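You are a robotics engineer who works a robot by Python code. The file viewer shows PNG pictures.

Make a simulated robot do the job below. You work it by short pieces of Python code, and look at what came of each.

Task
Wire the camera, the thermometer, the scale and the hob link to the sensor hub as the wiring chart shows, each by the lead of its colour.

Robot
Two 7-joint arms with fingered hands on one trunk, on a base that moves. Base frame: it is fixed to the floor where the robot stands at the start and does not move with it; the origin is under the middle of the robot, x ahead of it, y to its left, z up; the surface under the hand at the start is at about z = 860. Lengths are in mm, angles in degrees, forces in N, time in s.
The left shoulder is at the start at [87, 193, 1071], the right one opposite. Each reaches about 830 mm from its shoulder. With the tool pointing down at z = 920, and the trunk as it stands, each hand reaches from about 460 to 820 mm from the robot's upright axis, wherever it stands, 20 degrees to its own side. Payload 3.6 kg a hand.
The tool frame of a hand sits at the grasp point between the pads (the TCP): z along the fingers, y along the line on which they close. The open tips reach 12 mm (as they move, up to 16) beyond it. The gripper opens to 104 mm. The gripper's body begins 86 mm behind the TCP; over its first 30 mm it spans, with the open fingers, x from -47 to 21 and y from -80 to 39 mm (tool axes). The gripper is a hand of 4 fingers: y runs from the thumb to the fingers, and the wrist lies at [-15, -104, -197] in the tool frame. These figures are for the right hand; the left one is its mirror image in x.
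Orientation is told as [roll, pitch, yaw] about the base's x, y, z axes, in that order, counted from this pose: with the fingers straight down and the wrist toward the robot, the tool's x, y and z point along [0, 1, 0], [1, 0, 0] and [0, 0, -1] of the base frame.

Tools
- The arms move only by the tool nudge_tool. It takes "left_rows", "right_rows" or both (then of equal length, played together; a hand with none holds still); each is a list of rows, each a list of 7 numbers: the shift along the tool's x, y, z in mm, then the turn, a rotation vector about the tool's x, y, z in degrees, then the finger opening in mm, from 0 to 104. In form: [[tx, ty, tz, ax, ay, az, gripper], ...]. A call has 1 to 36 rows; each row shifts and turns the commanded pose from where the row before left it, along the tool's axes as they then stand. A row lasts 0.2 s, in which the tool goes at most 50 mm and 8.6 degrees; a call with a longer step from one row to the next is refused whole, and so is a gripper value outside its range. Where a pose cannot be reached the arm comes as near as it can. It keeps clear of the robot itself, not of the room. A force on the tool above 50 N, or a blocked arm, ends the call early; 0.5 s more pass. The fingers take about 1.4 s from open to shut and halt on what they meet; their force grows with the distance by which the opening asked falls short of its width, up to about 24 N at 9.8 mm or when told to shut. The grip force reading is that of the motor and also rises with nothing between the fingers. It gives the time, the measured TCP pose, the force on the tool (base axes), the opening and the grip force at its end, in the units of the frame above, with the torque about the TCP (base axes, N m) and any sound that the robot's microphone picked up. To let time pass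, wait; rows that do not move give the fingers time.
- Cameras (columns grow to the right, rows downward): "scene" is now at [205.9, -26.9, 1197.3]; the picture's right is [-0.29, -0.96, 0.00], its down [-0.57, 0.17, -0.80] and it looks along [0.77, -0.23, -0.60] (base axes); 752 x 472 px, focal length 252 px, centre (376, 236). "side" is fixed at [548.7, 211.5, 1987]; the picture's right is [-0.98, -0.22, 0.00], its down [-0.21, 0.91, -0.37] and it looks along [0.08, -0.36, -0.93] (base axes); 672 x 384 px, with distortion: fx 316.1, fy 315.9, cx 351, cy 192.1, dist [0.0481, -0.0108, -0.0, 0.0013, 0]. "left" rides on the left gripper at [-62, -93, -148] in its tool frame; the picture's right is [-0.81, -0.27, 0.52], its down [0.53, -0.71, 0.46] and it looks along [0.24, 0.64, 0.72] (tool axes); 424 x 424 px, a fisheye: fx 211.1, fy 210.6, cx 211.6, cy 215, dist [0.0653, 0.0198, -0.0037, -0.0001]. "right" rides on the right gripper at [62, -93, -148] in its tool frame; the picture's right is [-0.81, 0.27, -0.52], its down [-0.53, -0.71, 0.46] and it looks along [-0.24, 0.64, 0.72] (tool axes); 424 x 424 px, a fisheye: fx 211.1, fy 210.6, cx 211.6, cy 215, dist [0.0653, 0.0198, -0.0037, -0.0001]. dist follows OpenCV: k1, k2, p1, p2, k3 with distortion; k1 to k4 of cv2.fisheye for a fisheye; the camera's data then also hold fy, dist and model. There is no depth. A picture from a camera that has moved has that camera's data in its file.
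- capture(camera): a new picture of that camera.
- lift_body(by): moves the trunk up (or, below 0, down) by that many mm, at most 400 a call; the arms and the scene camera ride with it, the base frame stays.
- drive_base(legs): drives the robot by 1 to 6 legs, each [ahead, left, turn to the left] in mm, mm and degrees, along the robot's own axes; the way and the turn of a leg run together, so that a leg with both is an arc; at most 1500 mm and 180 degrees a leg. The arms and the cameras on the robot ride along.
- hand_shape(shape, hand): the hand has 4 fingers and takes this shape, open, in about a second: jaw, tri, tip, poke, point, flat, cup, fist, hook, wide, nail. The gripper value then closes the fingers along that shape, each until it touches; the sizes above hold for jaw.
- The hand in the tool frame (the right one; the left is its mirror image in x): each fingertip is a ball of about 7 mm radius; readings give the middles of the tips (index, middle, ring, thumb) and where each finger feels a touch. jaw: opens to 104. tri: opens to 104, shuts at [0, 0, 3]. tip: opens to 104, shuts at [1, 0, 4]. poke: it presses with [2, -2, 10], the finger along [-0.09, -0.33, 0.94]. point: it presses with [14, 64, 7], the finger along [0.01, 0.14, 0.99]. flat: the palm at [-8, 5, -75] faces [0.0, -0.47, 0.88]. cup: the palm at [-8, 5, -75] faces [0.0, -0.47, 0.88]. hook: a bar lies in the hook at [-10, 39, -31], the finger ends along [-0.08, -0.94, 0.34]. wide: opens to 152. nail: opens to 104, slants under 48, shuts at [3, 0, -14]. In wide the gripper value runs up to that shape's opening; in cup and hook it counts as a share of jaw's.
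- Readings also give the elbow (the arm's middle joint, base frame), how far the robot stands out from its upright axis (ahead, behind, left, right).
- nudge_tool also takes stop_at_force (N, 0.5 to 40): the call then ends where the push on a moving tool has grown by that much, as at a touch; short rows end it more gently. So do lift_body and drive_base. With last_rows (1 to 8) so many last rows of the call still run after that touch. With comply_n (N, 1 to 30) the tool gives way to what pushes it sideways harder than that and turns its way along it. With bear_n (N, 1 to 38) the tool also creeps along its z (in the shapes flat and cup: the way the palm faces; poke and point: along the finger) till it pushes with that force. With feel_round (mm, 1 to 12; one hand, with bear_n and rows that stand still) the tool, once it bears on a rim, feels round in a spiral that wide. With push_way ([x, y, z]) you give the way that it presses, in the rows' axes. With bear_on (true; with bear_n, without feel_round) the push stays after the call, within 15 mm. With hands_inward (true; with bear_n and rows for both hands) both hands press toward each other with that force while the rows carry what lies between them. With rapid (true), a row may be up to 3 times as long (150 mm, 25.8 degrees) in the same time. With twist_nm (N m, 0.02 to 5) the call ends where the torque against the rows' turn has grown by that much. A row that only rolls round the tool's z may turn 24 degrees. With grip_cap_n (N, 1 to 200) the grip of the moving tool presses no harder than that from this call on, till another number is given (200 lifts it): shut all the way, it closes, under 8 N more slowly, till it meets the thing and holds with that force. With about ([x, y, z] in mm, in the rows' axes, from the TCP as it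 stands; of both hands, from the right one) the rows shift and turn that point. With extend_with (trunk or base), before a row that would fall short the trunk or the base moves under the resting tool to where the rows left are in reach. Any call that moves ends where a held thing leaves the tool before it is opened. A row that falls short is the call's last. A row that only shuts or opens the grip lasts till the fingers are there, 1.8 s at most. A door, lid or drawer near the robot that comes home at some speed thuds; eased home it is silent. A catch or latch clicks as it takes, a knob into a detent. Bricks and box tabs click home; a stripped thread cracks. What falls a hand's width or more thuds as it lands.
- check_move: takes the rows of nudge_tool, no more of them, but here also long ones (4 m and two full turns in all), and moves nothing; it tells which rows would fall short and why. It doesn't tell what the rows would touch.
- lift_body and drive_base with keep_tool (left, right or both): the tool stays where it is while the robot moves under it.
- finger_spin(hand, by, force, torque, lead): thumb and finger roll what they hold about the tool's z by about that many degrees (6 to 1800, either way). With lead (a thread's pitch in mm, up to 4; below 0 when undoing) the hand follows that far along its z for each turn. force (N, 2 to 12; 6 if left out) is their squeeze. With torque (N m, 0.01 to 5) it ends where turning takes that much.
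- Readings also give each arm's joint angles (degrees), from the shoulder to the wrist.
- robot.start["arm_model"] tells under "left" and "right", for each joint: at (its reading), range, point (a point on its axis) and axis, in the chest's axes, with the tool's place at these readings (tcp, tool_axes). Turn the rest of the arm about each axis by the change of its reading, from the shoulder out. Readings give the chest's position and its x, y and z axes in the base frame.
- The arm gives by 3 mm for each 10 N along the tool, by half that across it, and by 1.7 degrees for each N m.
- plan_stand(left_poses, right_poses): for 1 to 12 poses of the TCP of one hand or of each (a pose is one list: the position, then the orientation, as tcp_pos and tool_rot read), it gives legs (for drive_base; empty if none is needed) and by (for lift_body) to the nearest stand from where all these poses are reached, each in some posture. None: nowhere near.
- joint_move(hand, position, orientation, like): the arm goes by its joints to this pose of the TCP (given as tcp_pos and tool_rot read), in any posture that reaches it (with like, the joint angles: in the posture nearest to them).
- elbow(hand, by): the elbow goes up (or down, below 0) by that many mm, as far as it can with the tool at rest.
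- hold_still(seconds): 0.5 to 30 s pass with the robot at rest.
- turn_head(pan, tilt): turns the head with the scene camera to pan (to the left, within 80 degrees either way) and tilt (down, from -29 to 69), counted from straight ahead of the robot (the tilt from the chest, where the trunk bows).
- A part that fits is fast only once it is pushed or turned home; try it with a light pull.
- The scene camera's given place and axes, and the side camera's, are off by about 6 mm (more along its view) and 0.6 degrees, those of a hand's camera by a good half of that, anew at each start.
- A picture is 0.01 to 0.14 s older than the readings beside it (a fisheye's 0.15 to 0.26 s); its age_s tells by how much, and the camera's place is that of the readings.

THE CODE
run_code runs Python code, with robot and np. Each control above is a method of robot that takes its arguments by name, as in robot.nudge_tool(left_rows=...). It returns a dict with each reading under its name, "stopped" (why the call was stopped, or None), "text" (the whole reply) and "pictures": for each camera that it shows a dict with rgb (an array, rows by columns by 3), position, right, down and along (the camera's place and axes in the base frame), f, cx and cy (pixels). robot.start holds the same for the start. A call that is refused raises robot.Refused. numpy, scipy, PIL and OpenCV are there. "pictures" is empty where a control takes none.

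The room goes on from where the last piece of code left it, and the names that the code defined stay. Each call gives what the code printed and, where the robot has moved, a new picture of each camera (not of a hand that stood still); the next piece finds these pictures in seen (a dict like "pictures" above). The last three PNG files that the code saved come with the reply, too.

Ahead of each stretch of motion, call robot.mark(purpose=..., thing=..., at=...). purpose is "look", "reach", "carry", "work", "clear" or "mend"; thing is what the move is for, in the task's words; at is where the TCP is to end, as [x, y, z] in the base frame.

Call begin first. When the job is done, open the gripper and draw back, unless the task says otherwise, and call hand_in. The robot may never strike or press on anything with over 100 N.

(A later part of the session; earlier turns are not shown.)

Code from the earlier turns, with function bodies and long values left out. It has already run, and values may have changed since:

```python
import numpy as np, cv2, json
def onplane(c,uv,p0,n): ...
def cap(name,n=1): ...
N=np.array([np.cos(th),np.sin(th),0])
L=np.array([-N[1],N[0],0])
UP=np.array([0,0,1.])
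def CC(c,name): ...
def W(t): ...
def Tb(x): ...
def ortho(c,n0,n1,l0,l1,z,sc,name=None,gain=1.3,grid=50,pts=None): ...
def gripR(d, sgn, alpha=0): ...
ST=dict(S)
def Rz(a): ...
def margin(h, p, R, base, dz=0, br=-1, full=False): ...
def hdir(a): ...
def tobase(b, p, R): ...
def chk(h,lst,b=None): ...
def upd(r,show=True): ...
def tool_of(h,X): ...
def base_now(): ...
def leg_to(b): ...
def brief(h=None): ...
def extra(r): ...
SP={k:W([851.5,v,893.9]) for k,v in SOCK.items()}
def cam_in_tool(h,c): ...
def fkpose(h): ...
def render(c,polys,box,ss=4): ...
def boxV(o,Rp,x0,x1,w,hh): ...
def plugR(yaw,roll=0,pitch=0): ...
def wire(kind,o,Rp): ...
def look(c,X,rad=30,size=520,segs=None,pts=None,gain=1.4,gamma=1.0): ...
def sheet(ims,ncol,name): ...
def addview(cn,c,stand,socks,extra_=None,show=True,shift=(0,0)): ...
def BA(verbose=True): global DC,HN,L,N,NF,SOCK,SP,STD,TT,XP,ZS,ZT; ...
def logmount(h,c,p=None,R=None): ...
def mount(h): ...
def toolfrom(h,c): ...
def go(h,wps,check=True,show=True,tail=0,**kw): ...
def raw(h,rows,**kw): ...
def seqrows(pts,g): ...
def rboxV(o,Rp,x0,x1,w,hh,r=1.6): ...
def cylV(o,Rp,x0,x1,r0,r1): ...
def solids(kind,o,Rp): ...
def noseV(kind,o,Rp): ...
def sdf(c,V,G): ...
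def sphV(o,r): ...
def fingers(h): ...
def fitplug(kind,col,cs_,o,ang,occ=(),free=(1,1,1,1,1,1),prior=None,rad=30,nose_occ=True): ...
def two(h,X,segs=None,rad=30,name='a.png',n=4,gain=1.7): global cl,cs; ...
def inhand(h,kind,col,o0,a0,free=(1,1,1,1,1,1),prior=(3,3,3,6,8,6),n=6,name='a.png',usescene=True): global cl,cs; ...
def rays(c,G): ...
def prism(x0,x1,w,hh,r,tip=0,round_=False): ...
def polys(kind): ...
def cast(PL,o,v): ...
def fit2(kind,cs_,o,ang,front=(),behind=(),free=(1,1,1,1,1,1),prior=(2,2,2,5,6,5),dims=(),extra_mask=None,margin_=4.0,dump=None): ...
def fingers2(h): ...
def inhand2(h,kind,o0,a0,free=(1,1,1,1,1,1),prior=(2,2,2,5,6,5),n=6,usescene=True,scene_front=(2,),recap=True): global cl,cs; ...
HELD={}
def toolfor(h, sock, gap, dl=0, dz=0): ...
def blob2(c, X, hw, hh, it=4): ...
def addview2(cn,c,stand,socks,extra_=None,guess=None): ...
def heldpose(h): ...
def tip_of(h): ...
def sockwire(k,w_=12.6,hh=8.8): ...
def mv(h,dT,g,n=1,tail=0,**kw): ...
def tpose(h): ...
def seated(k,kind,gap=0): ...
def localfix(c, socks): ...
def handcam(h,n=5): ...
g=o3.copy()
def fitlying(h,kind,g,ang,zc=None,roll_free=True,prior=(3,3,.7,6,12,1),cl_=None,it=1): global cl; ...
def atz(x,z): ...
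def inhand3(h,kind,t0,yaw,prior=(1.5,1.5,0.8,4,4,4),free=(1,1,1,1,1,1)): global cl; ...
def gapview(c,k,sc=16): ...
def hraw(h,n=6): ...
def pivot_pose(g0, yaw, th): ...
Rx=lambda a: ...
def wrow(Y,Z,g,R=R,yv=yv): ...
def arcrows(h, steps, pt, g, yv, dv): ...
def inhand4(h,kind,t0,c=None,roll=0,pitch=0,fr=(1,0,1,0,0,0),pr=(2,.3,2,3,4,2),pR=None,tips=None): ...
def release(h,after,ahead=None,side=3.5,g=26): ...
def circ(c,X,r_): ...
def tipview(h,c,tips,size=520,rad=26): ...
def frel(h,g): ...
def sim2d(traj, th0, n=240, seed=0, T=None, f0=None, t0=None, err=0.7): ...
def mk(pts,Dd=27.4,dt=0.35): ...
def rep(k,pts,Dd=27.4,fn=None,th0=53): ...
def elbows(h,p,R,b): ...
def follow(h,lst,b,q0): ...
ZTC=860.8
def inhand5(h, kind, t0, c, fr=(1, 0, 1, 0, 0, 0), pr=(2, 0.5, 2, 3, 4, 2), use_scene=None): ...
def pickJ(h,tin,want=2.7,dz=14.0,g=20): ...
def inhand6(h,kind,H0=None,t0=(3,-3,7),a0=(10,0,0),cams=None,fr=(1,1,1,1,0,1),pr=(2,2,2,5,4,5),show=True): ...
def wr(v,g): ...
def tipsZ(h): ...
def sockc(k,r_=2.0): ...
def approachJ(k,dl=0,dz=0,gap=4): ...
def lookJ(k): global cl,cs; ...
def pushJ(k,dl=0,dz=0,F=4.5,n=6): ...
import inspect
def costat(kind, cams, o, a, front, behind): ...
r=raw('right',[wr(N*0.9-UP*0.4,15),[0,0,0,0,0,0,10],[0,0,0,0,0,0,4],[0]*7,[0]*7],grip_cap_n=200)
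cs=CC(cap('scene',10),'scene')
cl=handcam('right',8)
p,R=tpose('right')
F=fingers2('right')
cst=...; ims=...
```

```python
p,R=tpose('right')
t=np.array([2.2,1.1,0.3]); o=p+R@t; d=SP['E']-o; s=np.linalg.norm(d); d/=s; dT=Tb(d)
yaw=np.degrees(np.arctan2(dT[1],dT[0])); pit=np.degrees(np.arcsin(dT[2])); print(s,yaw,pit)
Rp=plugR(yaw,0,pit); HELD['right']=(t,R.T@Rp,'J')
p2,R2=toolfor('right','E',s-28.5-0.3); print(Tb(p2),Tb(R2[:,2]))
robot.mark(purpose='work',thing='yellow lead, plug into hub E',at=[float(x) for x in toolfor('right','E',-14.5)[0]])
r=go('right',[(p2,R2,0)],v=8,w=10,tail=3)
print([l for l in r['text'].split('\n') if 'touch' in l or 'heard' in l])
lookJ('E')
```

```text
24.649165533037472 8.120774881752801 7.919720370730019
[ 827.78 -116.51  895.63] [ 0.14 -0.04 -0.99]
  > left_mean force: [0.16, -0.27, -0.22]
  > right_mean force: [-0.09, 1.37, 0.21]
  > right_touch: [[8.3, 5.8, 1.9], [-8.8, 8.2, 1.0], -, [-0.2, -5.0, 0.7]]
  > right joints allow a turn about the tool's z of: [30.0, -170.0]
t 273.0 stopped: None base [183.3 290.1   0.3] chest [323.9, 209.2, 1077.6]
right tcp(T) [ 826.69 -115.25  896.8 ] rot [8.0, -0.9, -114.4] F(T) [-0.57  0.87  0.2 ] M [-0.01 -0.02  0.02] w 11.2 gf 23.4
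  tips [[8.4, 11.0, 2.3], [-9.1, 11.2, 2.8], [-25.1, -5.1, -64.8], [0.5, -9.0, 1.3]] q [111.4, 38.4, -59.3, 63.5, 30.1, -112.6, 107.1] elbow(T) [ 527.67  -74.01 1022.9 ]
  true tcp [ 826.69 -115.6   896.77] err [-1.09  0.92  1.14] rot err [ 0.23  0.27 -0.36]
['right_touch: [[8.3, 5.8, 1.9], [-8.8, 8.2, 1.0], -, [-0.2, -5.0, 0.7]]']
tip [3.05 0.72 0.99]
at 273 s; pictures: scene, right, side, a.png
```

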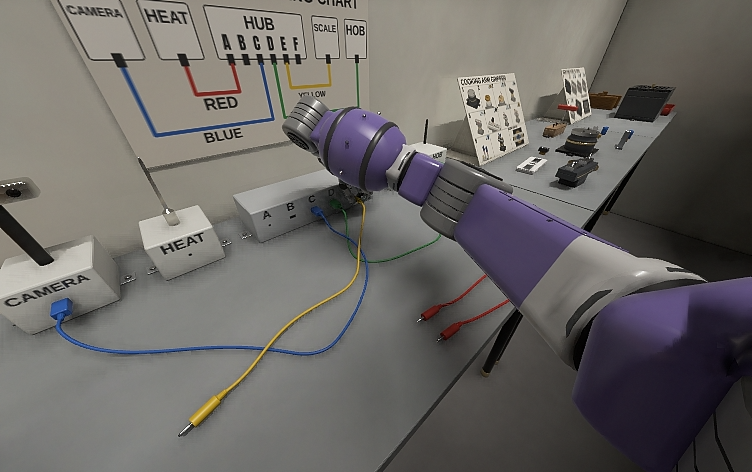

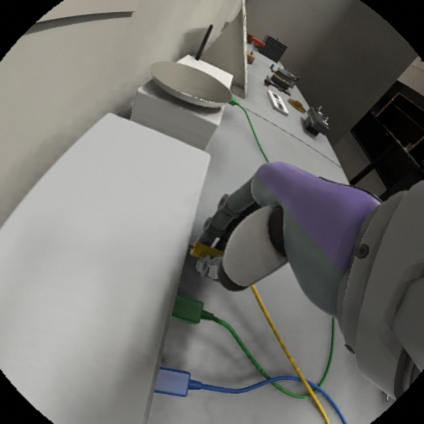

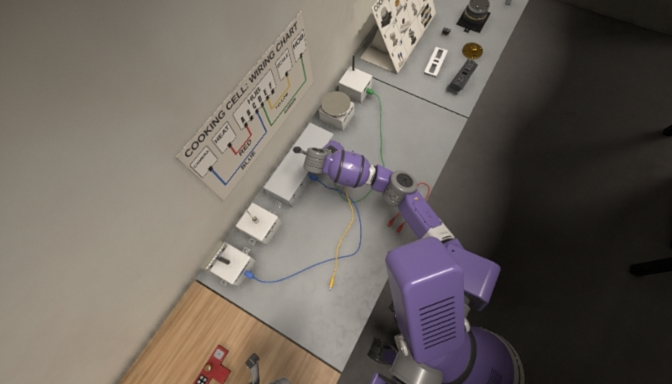

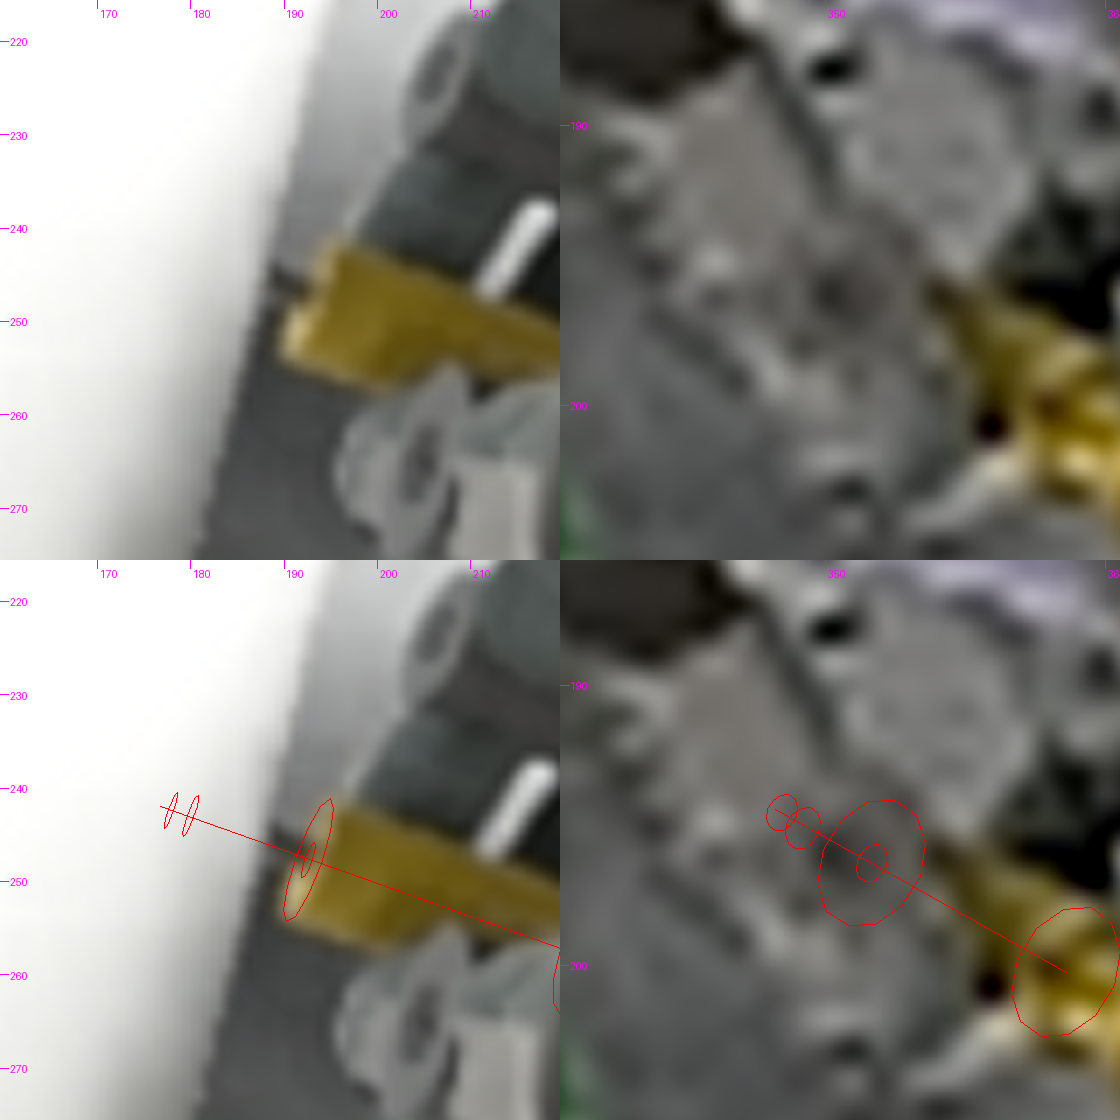

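```python
p,R=tpose('right')
r=raw('right',[wr(L*0.3-UP*0.15,0)]*4+[[0]*7]*4,bear_n=14,push_way=[float(x) for x in R.T@N])
print([l for l in r['text'].split('\n') if 'touch' in l or 'heard' in l])
lookJ('E')
```

```text
> left_mean force: [-0.15, 0.05, 0.17]
  > right_mean force: [-7.14, 2.42, 0.08]
  > right_touch: [[8.0, 6.4, 2.7], [-9.2, 7.6, 1.0], -, [-1.0, -4.0, 1.2]]
  > right joints allow a turn about the tool's z of: [20.0, -160.0]
t 274.9 stopped: None base [183.2 290.1   0.3] chest [322.6, 211.0, 1077.5]
right tcp(T) [ 835.05 -116.75  895.8 ] rot [7.8, -1.1, -114.6] F(T) [-8.74  0.66 -0.4 ] M [ 0.01 -0.03  0.01] w 11.2 gf 23.9
  tips [[8.9, 10.2, 3.3], [-9.1, 11.2, 2.8], [-25.1, -4.1, -66.3], [-1.4, -9.6, 0.6]] q [112.6, 36.1, -59.7, 58.7, 29.2, -111.0, 105.8] elbow(T) [ 532.73  -61.78 1023.6 ]
  true tcp [ 835.34 -116.23  895.94]
['right_touch: [[8.0, 6.4, 2.7], [-9.2, 7.6, 1.0], -, [-1.0, -4.0, 1.2]]']
tip [11.7  -0.01  0.06]
at 275 s; pictures: scene, right, side, a.png
```

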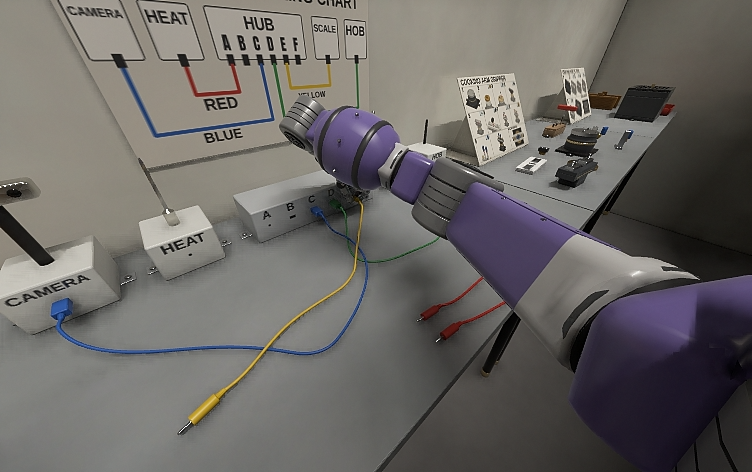

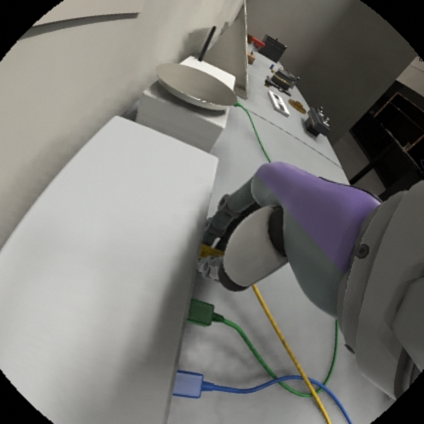

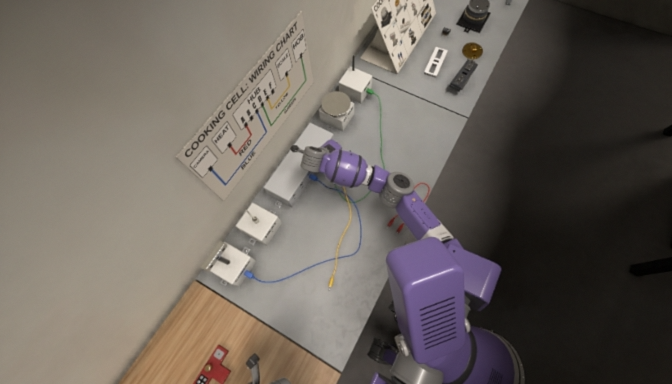

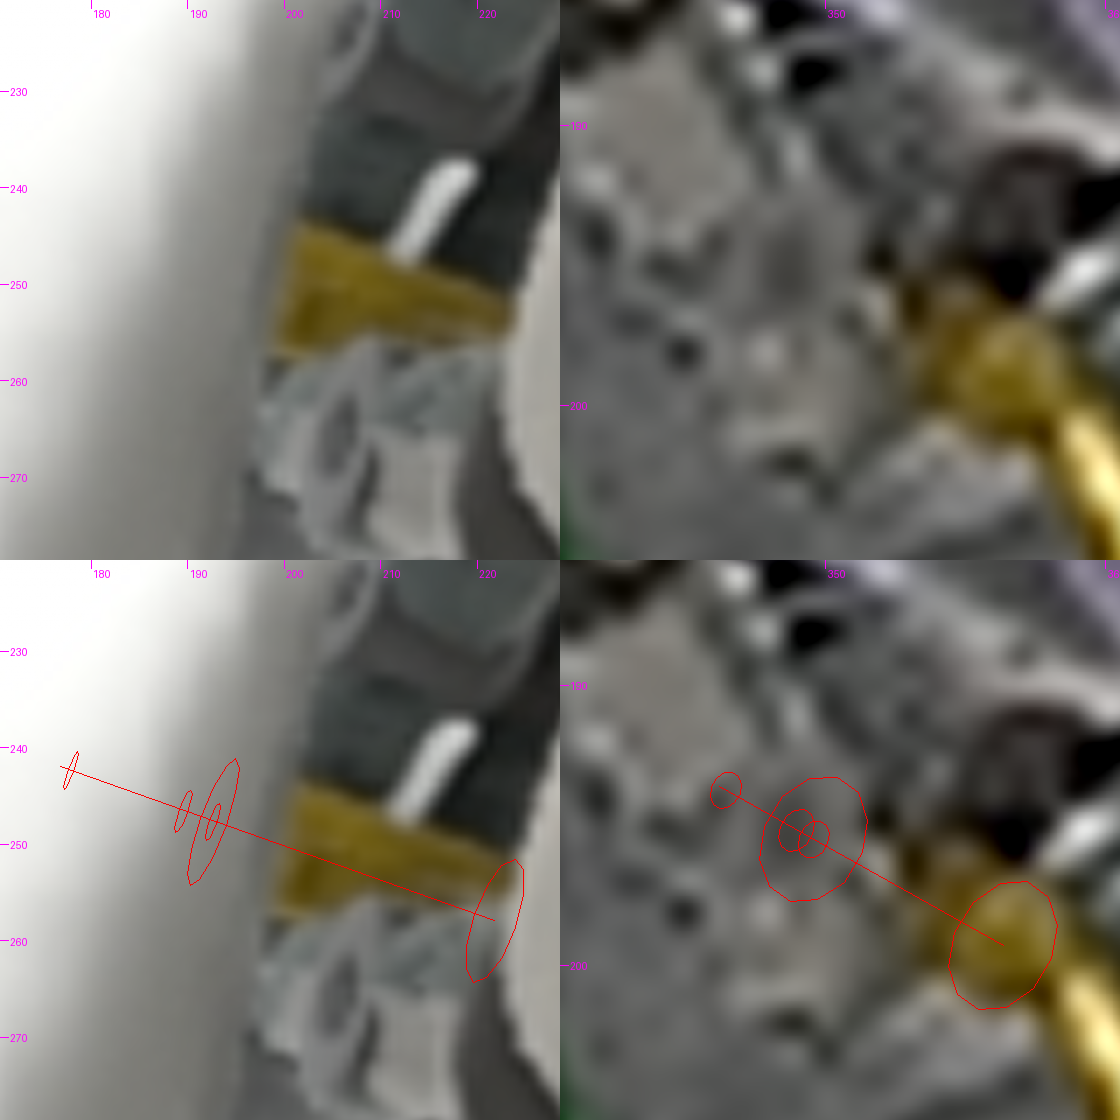

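```python
p,R=tpose('right')
r=raw('right',[wr(L*0.25,0)]*3+[[0]*7]*5,bear_n=17,push_way=[float(x) for x in R.T@N])
print([l for l in r['text'].split('\n') if 'touch' in l or 'heard' in l])
lookJ('E')
```

```text
> left_mean force: [0.03, 0.11, 0.22]
  > right_mean force: [-10.64, 2.73, -0.56]
  > right_touch: [[8.2, 5.1, 1.4], [-6.6, 7.9, 1.3], -, [-0.8, -3.6, 0.0]]
  > right joints allow a turn about the tool's z of: [20.0, -160.0]
  > heard: snap
t 276.7 stopped: None base [183.1 290.1   0.3] chest [322.1, 211.0, 1077.5]
right tcp(T) [ 840.55 -117.01  896.  ] rot [7.7, -1.0, -114.9] F(T) [-13.91  -0.55  -1.9 ] M [-0.   -0.02 -0.01] w 11.2 gf 24.7
  tips [[7.3, 9.4, 1.6], [-5.5, 11.0, 3.3], [-25.1, -4.1, -66.3], [-1.3, -9.2, 1.0]] q [113.4, 34.5, -60.0, 55.3, 28.5, -109.7, 105.0] elbow(T) [ 538.36  -53.66 1029.  ]
  true tcp [ 840.82 -116.93  895.75]
['right_touch: [[8.2, 5.1, 1.4], [-6.6, 7.9, 1.3], -, [-0.8, -3.6, 0.0]]', 'heard: snap']
tip [17.17 -0.85 -0.2 ]
at 277 s; pictures: scene, right, side, a.png
```

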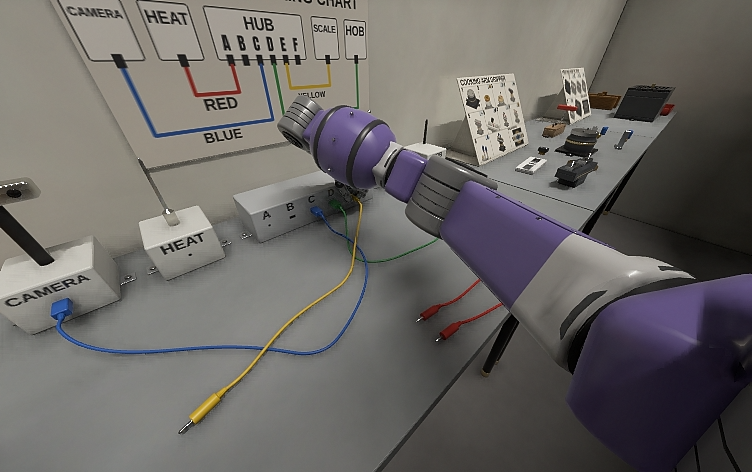

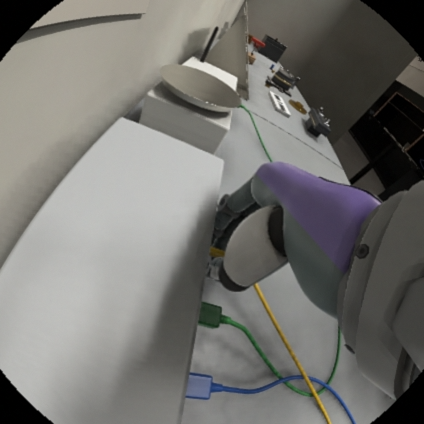

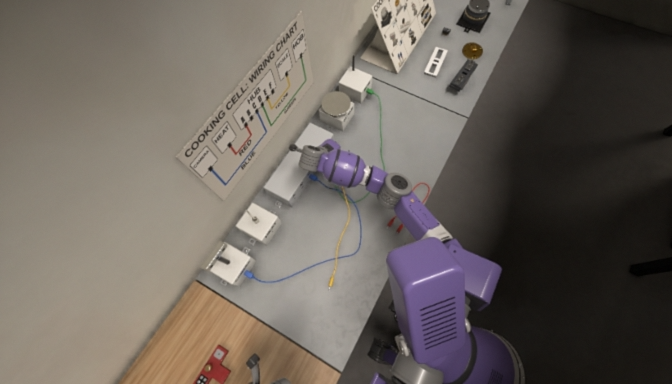

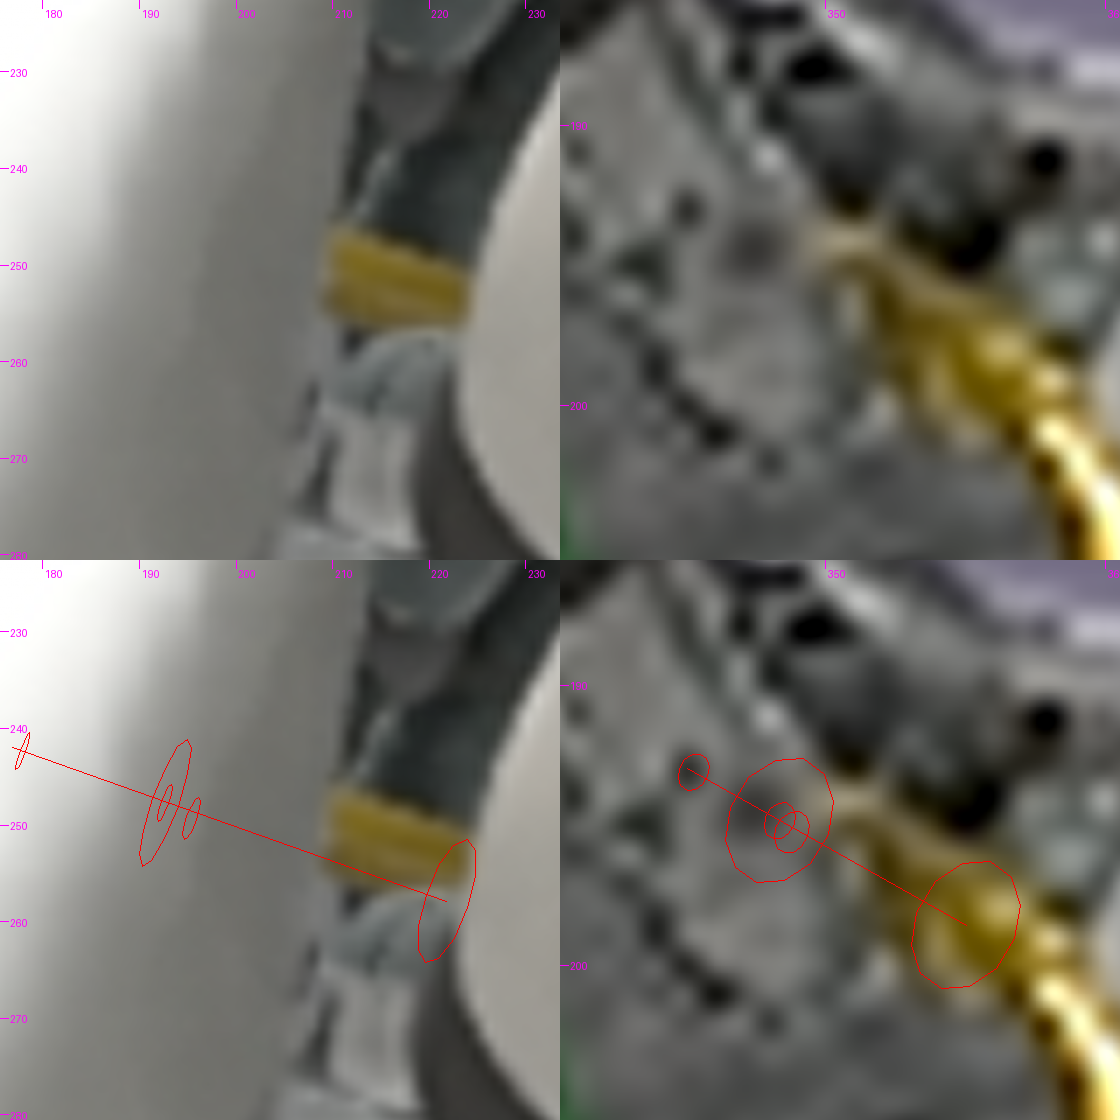

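```python
cs=CC(cap('scene',10),'scene'); sd=CC(cap('side',8),'side')
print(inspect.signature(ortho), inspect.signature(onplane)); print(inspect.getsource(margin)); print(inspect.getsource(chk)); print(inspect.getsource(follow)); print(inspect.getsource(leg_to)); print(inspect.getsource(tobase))
a_=onplane(cs,[193,420],ZTC+6); b_=onplane(cs,[216,400],ZTC+6); print(Tb(a_),Tb(b_))
g=(a_+b_)/2; d=Tb(a_-b_); ang=[np.degrees(np.arctan2(d[1],d[0])),0,0]
for i in range(2): g,ang,cst,_=fit2('J',[cs],g,ang,front=[[]],behind=[[]],free=(1,1,0,1,0,0),prior=(5,5,1,10,1,1),dump='b.png')
print(Tb(g),ang,cst); Y2=(g,ang)
ortho(sd,400,960,-560,480,ZTC+3,1.2,'a.png')
```

```text
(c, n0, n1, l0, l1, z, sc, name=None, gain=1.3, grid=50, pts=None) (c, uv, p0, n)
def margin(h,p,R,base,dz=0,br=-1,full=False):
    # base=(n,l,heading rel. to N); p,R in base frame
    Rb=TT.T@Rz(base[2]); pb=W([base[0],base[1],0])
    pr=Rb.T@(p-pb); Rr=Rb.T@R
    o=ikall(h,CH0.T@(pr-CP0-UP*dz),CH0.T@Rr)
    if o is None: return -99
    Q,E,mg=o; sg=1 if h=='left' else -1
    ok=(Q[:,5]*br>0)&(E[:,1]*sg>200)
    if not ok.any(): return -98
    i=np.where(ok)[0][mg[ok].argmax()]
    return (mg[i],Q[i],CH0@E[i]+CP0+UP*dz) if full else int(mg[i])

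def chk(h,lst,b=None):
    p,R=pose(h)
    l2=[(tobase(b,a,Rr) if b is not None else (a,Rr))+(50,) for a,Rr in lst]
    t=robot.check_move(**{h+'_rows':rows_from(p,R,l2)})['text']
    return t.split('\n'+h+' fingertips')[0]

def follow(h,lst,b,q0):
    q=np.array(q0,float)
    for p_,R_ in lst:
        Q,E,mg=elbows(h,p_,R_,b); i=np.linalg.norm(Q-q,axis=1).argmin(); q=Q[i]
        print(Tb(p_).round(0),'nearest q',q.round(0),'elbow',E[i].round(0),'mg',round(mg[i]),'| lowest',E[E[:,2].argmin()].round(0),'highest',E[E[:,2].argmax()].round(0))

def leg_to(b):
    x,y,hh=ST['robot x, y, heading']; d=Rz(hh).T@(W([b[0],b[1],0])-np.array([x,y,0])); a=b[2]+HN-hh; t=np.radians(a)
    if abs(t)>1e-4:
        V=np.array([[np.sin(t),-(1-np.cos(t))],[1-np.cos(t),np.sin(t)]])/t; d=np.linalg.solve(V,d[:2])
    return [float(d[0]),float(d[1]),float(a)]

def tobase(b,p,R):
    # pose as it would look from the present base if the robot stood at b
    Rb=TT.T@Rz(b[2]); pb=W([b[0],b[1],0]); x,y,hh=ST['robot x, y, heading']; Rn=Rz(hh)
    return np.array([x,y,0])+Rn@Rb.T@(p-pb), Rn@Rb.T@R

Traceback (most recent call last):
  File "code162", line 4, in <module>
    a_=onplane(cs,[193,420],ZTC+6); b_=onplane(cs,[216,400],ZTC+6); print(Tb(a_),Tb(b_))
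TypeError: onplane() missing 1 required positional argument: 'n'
at 277 s; pictures: none, as the robot has not moved
```

```python
def onz(c,uv,z): return np.array(onplane(c,uv,UP*z,UP)).reshape(-1,3)[0]
a_=onz(cs,[193,420],ZTC+6); b_=onz(cs,[216,400],ZTC+6); print(Tb(a_),Tb(b_))
g=(a_+b_)/2; d=Tb(a_-b_); ang=[np.degrees(np.arctan2(d[1],d[0])),0,0]
for i in range(2): g,ang,cst,_=fit2('J',[cs],g,ang,front=[[]],behind=[[]],free=(1,1,0,1,0,0),prior=(5,5,1,10,1,1),dump='b.png')
print(Tb(g),ang,cst); Y2=(g,ang)
ortho(sd,400,960,-560,480,ZTC+3,1.2,'a.png')
```

```text
[583.6  292.77 866.8 ] [588.23 269.05 866.8 ]
[588.23 280.23 866.8 ] [105.34   0.     0.  ] 1341.679170992874
at 277 s; pictures: b.png, a.png
```

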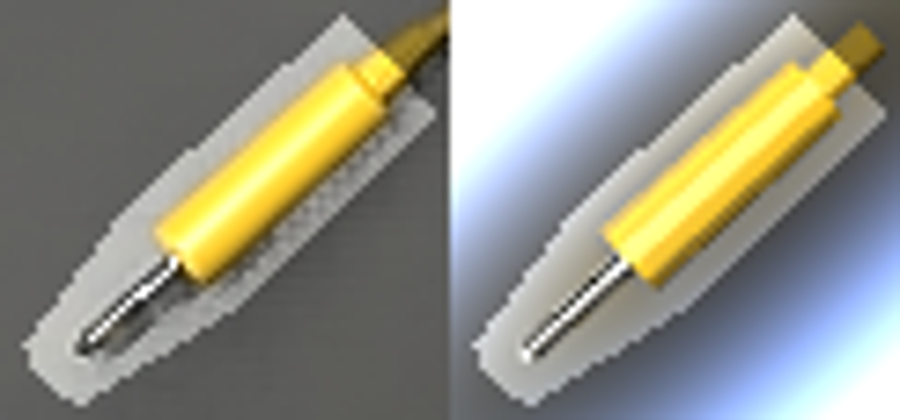

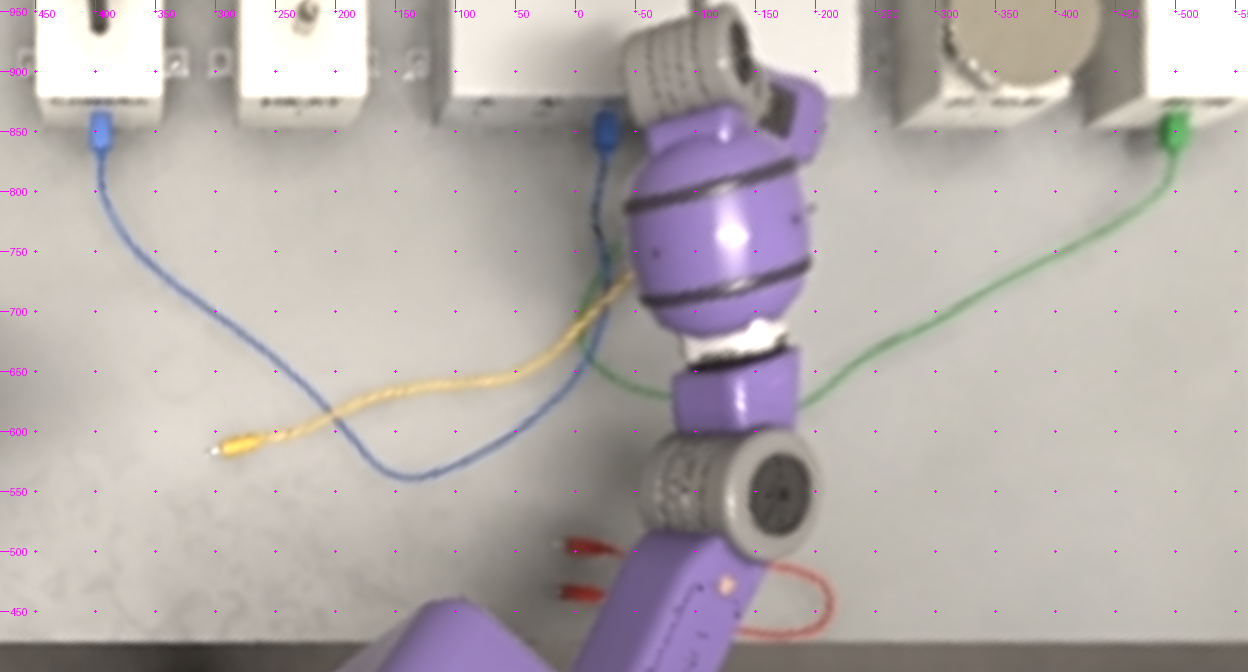

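```python
g,ang=Y2; Rk=gripR(hdir(ang[0]),1,0)@Rx(3.5); pk=atz(g,872)
for bn in (183,150):
    print(bn,[(bl,margin('right',pk,Rk,(bn,bl,0)),margin('right',atz(g,935),Rk,(bn,bl,0))) for bl in range(500,800,40)])
q0=ST['right_joint angles']; b0=tuple(base_now())
for bl in (640,700):
    sh=L*(b0[1]-bl)
    lst=[(W([790,-110,950]),gripR(hdir(10),1,6)),(W([700,-95,955]),gripR(hdir(55),1,2)),(atz(g,915)+sh,Rk),(pk+sh,Rk)]
    print(bl); follow('right',lst,b0,q0); print(chk('right',lst))
```

```text
183 [(500, 0, 2), (540, 3, 5), (580, 7, 8), (620, 12, 13), (660, 18, 19), (700, 24, 26), (740, 32, 33), (780, 40, 42)]
150 [(500, 7, 8), (540, 9, 11), (580, 13, 15), (620, 18, 19), (660, 23, 25), (700, 30, 31), (740, 37, 39), (780, 45, 47)]
640
[ 790. -110.  950.] nearest q [ 112.   50.  -57.   84.   38. -115.   95.] elbow [ 491. -123. 1041.] mg 0 | lowest [549.  48. 934.] highest [ 471.  -70. 1243.]
[700. -95. 955.] nearest q [104.  76. -51. 115.  59. -94.  66.] elbow [ 372. -198. 1054.] mg 21 | lowest [547. 115. 923.] highest [ 361.  -86. 1308.]
[588. -70. 915.] nearest q [112. 102. -70. 128.  90. -62.  13.] elbow [ 235. -213. 1089.] mg 16 | lowest [ 339. -144.  883.] highest [ 289. -100. 1313.]
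[588. -70. 872.] nearest q [110. 103. -77. 129.  84. -55.  14.] elbow [ 233. -213. 1087.] mg 15 | lowest [ 335. -104.  840.] highest [ 335.  -93. 1310.]
every row is in reach
700
[ 790. -110.  950.] nearest q [ 112.   50.  -57.   84.   38. -115.   95.] elbow [ 491. -123. 1041.] mg 0 | lowest [549.  48. 934.] highest [ 471.  -70. 1243.]
[700. -95. 955.] nearest q [104.  76. -51. 115.  59. -94.  66.] elbow [ 372. -198. 1054.] mg 21 | lowest [547. 115. 923.] highest [ 361.  -86. 1308.]
[ 588. -130.  915.] nearest q [117. 105. -75. 119.  96. -63.  -1.] elbow [ 219. -210. 1085.] mg 25 | lowest [ 336. -145.  883.] highest [ 273. -126. 1289.]
[ 588. -130.  872.] nearest q [116. 106. -83. 120.  92. -55.  -1.] elbow [ 217. -210. 1082.] mg 24 | lowest [ 327. -118.  851.] highest [ 348.  -92. 1308.]
every row is in reach
at 277 s; pictures: scene, side
```

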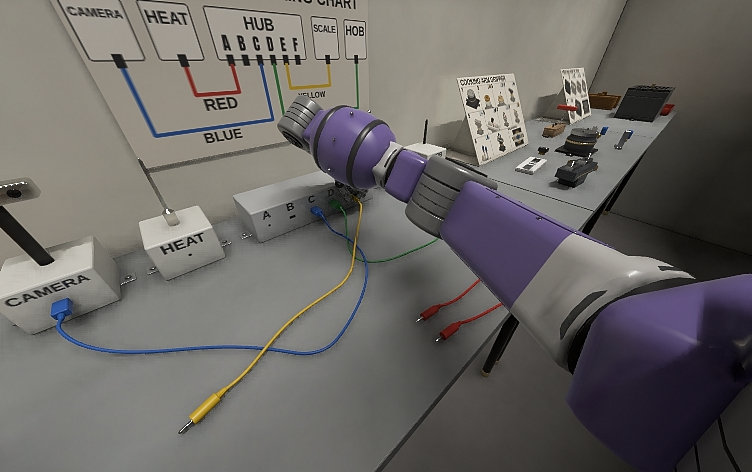

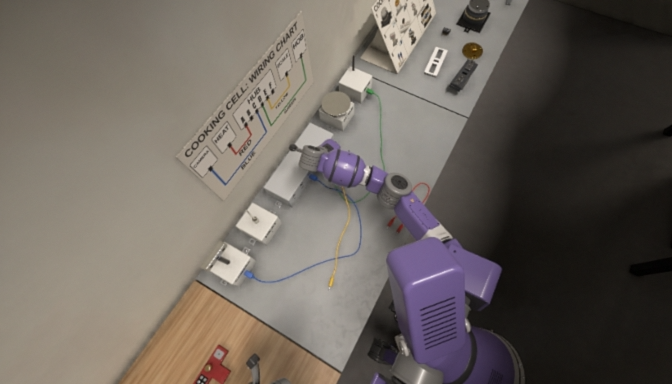

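```python
BL=632; sh=L*(b0[1]-BL); pre=atz(g,912)+sh
robot.mark(purpose='clear',thing='yellow lead, plug in hub E',at=[float(x) for x in pre])
p,R=tpose('right')
r=release('right',[(W([790,-110,950]),gripR(hdir(10),1,6),24),(W([690,-90,950]),gripR(hdir(58),1,2),20),(pre,Rk,16)],side=1.0)
cs=CC(cap('scene',8),'scene')
sheet([look(cs,SP['E']-N*15,size=600,rad=70,gain=1.6,gamma=0.8,segs=sg) for sg in (None,wire('J',SP['E']-N*14,plugR(0)))],2,'a.png')
```

```text
> right joints allow a turn about the tool's z of: [70.0, -190.0]
t 282.1 stopped: None base [183.3 290.1   0.3] chest [323.1, 209.9, 1080.5]
right tcp(T) [586.04 -63.71 910.2 ] rot [-0.1, 3.0, -0.5] F(T) [ 0.14 -0.48 -0.1 ] M [ 0.01  0.01 -0.01] w 16.0 gf 0.1
  tips [[8.3, 15.1, 4.4], [-9.4, 15.1, 4.3], [-25.2, -6.8, -56.3], [0.2, -15.8, 3.6]] q [100.7, 103.7, -60.6, 129.2, 90.8, -58.2, 13.4] elbow(T) [ 230.23 -207.74 1102.1 ]
  true tcp [585.75 -63.4  910.68]
err [-2.48 -1.75 -1.32] [ 0.11 -0.49  0.57]
at 282 s; pictures: scene, right, side, a.png
```

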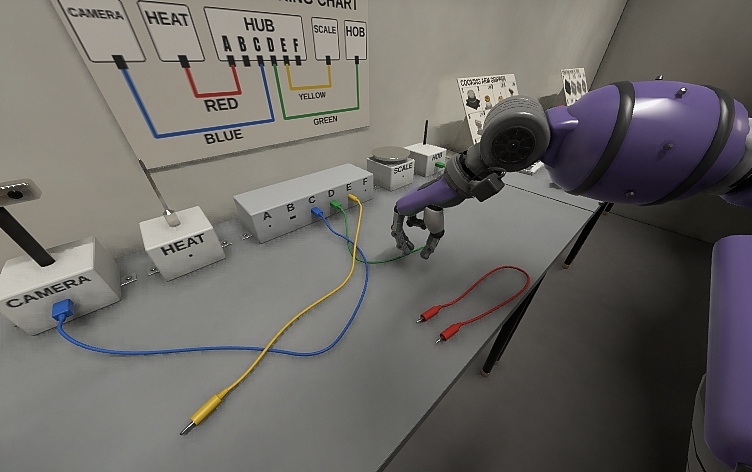

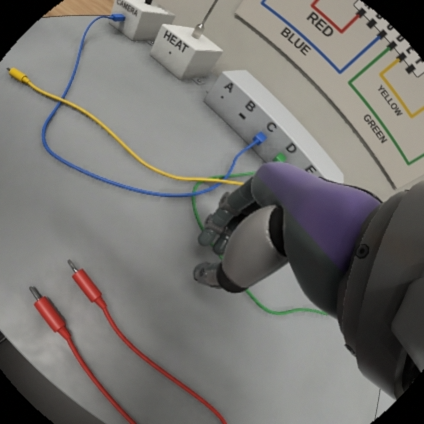

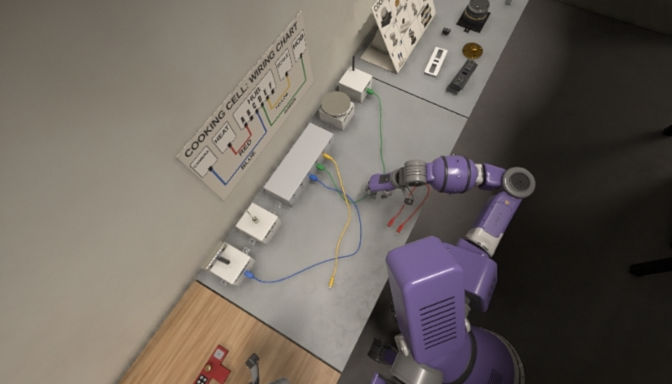

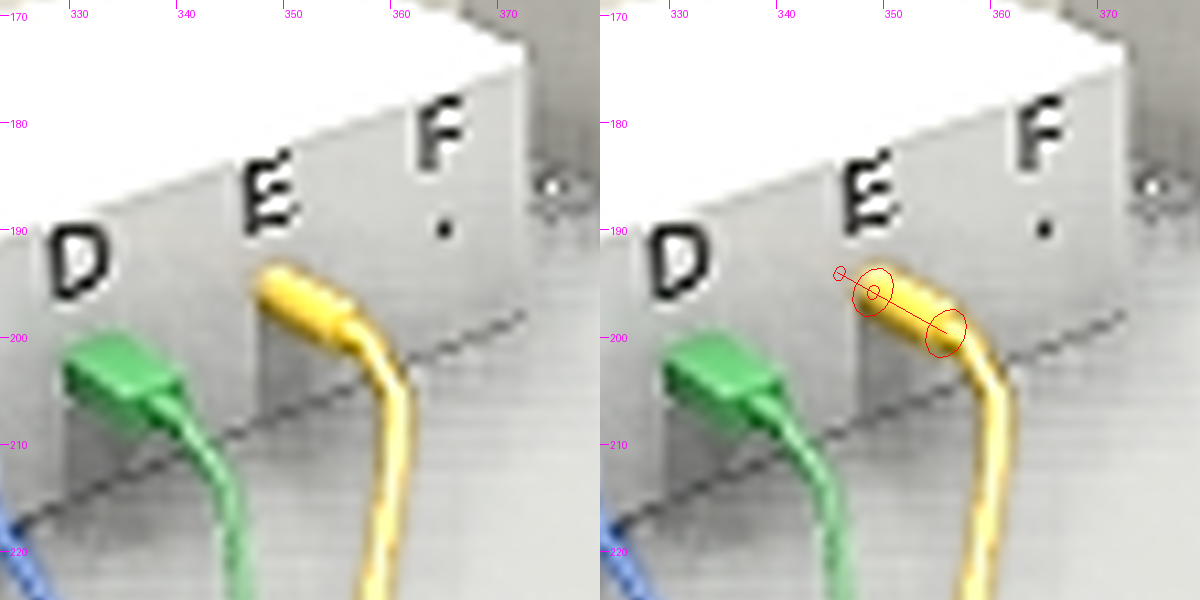

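```python
p,R=tpose('right'); d=Tb(g-p); b=base_now()
robot.mark(purpose='reach',thing='yellow lead, second plug',at=[float(x) for x in atz(g,872)])
r=upd(robot.drive_base(legs=[leg_to((b[0]+d[0],b[1]+d[1],0.3))]),False); brief('right')
g2,ang2=fitlying('right','J',g,ang,it=2)
cs=CC(cap('scene',6),'scene')
sheet([look(c,g2,size=500,rad=45,gain=1.4,gamma=0.8,segs=wire('J',g2,plugR(*ang2))) for c in (cl,cs)],2,'a.png')
```

```text
t 285.5 stopped: None base [182.1 638.9   0.3] chest [422.6, 538.4, 1080.3]
right tcp(T) [588.73 280.57 911.  ] rot [-0.1, 3.0, -0.6] F(T) [-0.86 -0.25  0.2 ] M [-0.06 -0.02 -0.02] w 16.0 gf 0.1
  tips [[8.3, 15.1, 4.4], [-9.4, 15.1, 4.3], [-25.2, -6.8, -56.3], [0.2, -15.8, 3.6]] q [100.7, 103.6, -60.5, 129.1, 90.7, -58.3, 13.6] elbow(T) [ 230.63  133.35 1103.1 ]
plug [587.35 283.15 866.8 ] [105.53   0.     0.  ] 148 in tool [ 2.66  2.21 44.14]
at 286 s; pictures: scene, right, left, side, a.png
```

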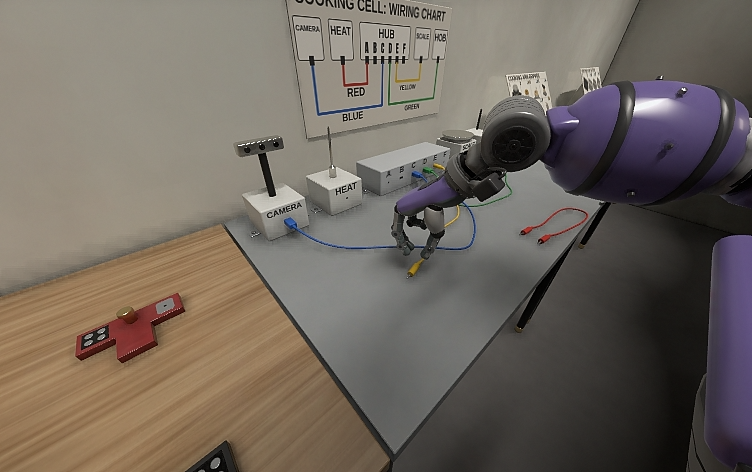

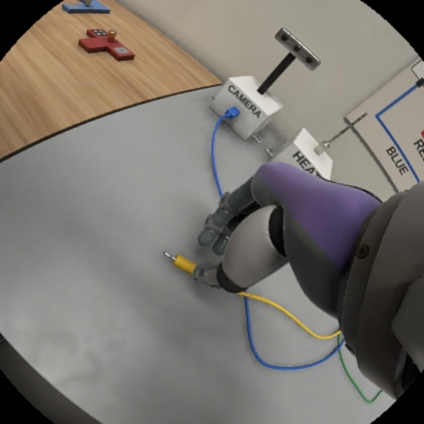

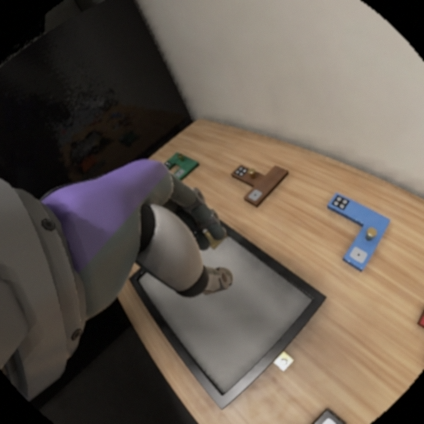

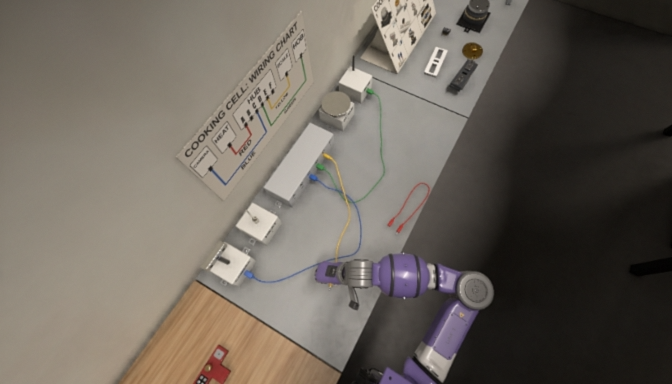

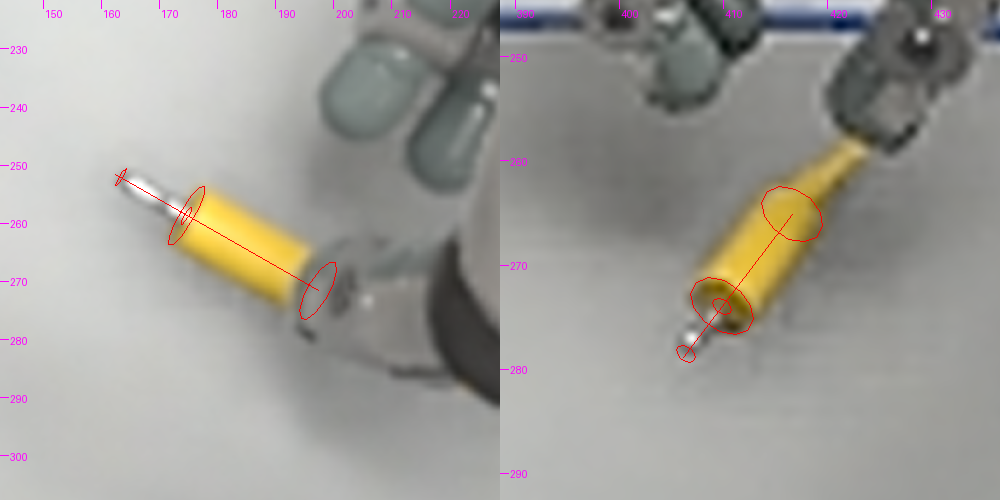

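```python
def downJ(g,ang,xo=2.2,z=874.0,op=15):
    Rk=gripR(hdir(ang[0]),1,0)@Rx(3.5); pk=g-Rk@np.array([xo,-0.4,z-866.8])
    r=go('right',[(pk,Rk,op)],v=16,tail=0)
    if r is None: return
    p,R=tpose('right'); e=pk-p; e[2]=0
    r=raw('right',[[float(x) for x in R.T@e]+[0,0,0,op]]+[[0,0,0,0,0,0,op]]*3,bear_n=8,push_way=[float(x) for x in R.T@-UP])
    tch(r); return r
def tch(r): print([l for l in r['text'].split('\n') if 'touch' in l or 'heard' in l])
r=downJ(g2,ang2)
g3,ang3=fitlying('right','J',g2,ang2,it=2); tipsZ('right')
sheet([look(cl,g3,size=500,rad=35,gain=1.4,gamma=0.8,segs=sg) for sg in (None,wire('J',g3,plugR(*ang3)))],2,'a.png')
```

```text
> right joints allow a turn about the tool's z of: [80.0, -190.0]
t 286.8 stopped: None base [182.1 638.5   0.3] chest [422.6, 538.1, 1079.6]
right tcp(T) [589.13 280.99 875.4 ] rot [-0.1, 3.5, -0.6] F(T) [ 0.6   0.07 -0.7 ] M [-0.    0.05  0.01] w 14.7 gf 0.0
  tips [[8.4, 14.3, 3.9], [-8.8, 14.3, 3.5], [-25.2, -6.8, -56.3], [-0.3, -15.4, 2.0]] q [96.9, 103.3, -64.8, 129.7, 85.1, -52.3, 15.3] elbow(T) [ 235.83  134.47 1101.3 ]
  true tcp [589.16 280.85 875.08] err [ 0.41 -0.4   1.12] rot err [-0.1  -0.04  0.28]
  > left_mean force: [-0.26, 0.28, 0.38]
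  > right_mean force: [1.25, -0.5, 6.68]
  > right_touch: [[6.0, 15.7, 12.5], [-13.4, 11.6, 12.2], -, -]
  > right joints allow a turn about the tool's z of: [80.0, -190.0]
t 287.7 stopped: None base [182.1 638.5   0.3] chest [422.5, 538.4, 1079.6]
right tcp(T) [589.37 279.82 871.5 ] rot [0.0, 3.1, -1.0] F(T) [ 1.44 -1.35  8.3 ] M [ 0.04 -0.11 -0.09] w 14.3 gf 0.0
  tips [[9.0, 13.2, 3.8], [-8.8, 14.3, 3.5], [-25.2, -6.8, -56.3], [0.3, -16.1, 3.3]] q [96.6, 103.5, -65.2, 129.9, 84.5, -51.3, 15.9] elbow(T) [ 234.99  133.07 1101.8 ]
  true tcp [589.05 279.83 871.84]
['right_touch: [[6.0, 15.7, 12.5], [-13.4, 11.6, 12.2], -, -]']
plug [588.26 281.2  866.8 ] [109.28   0.     0.  ] 679 in tool [ 1.52 -0.12  5.06]
tips [[599.2, 292.0, 867.3], [605.0, 275.1, 867.6], [573.3, 275.8, 869.4]]
at 288 s; pictures: scene, right, side, a.png
```

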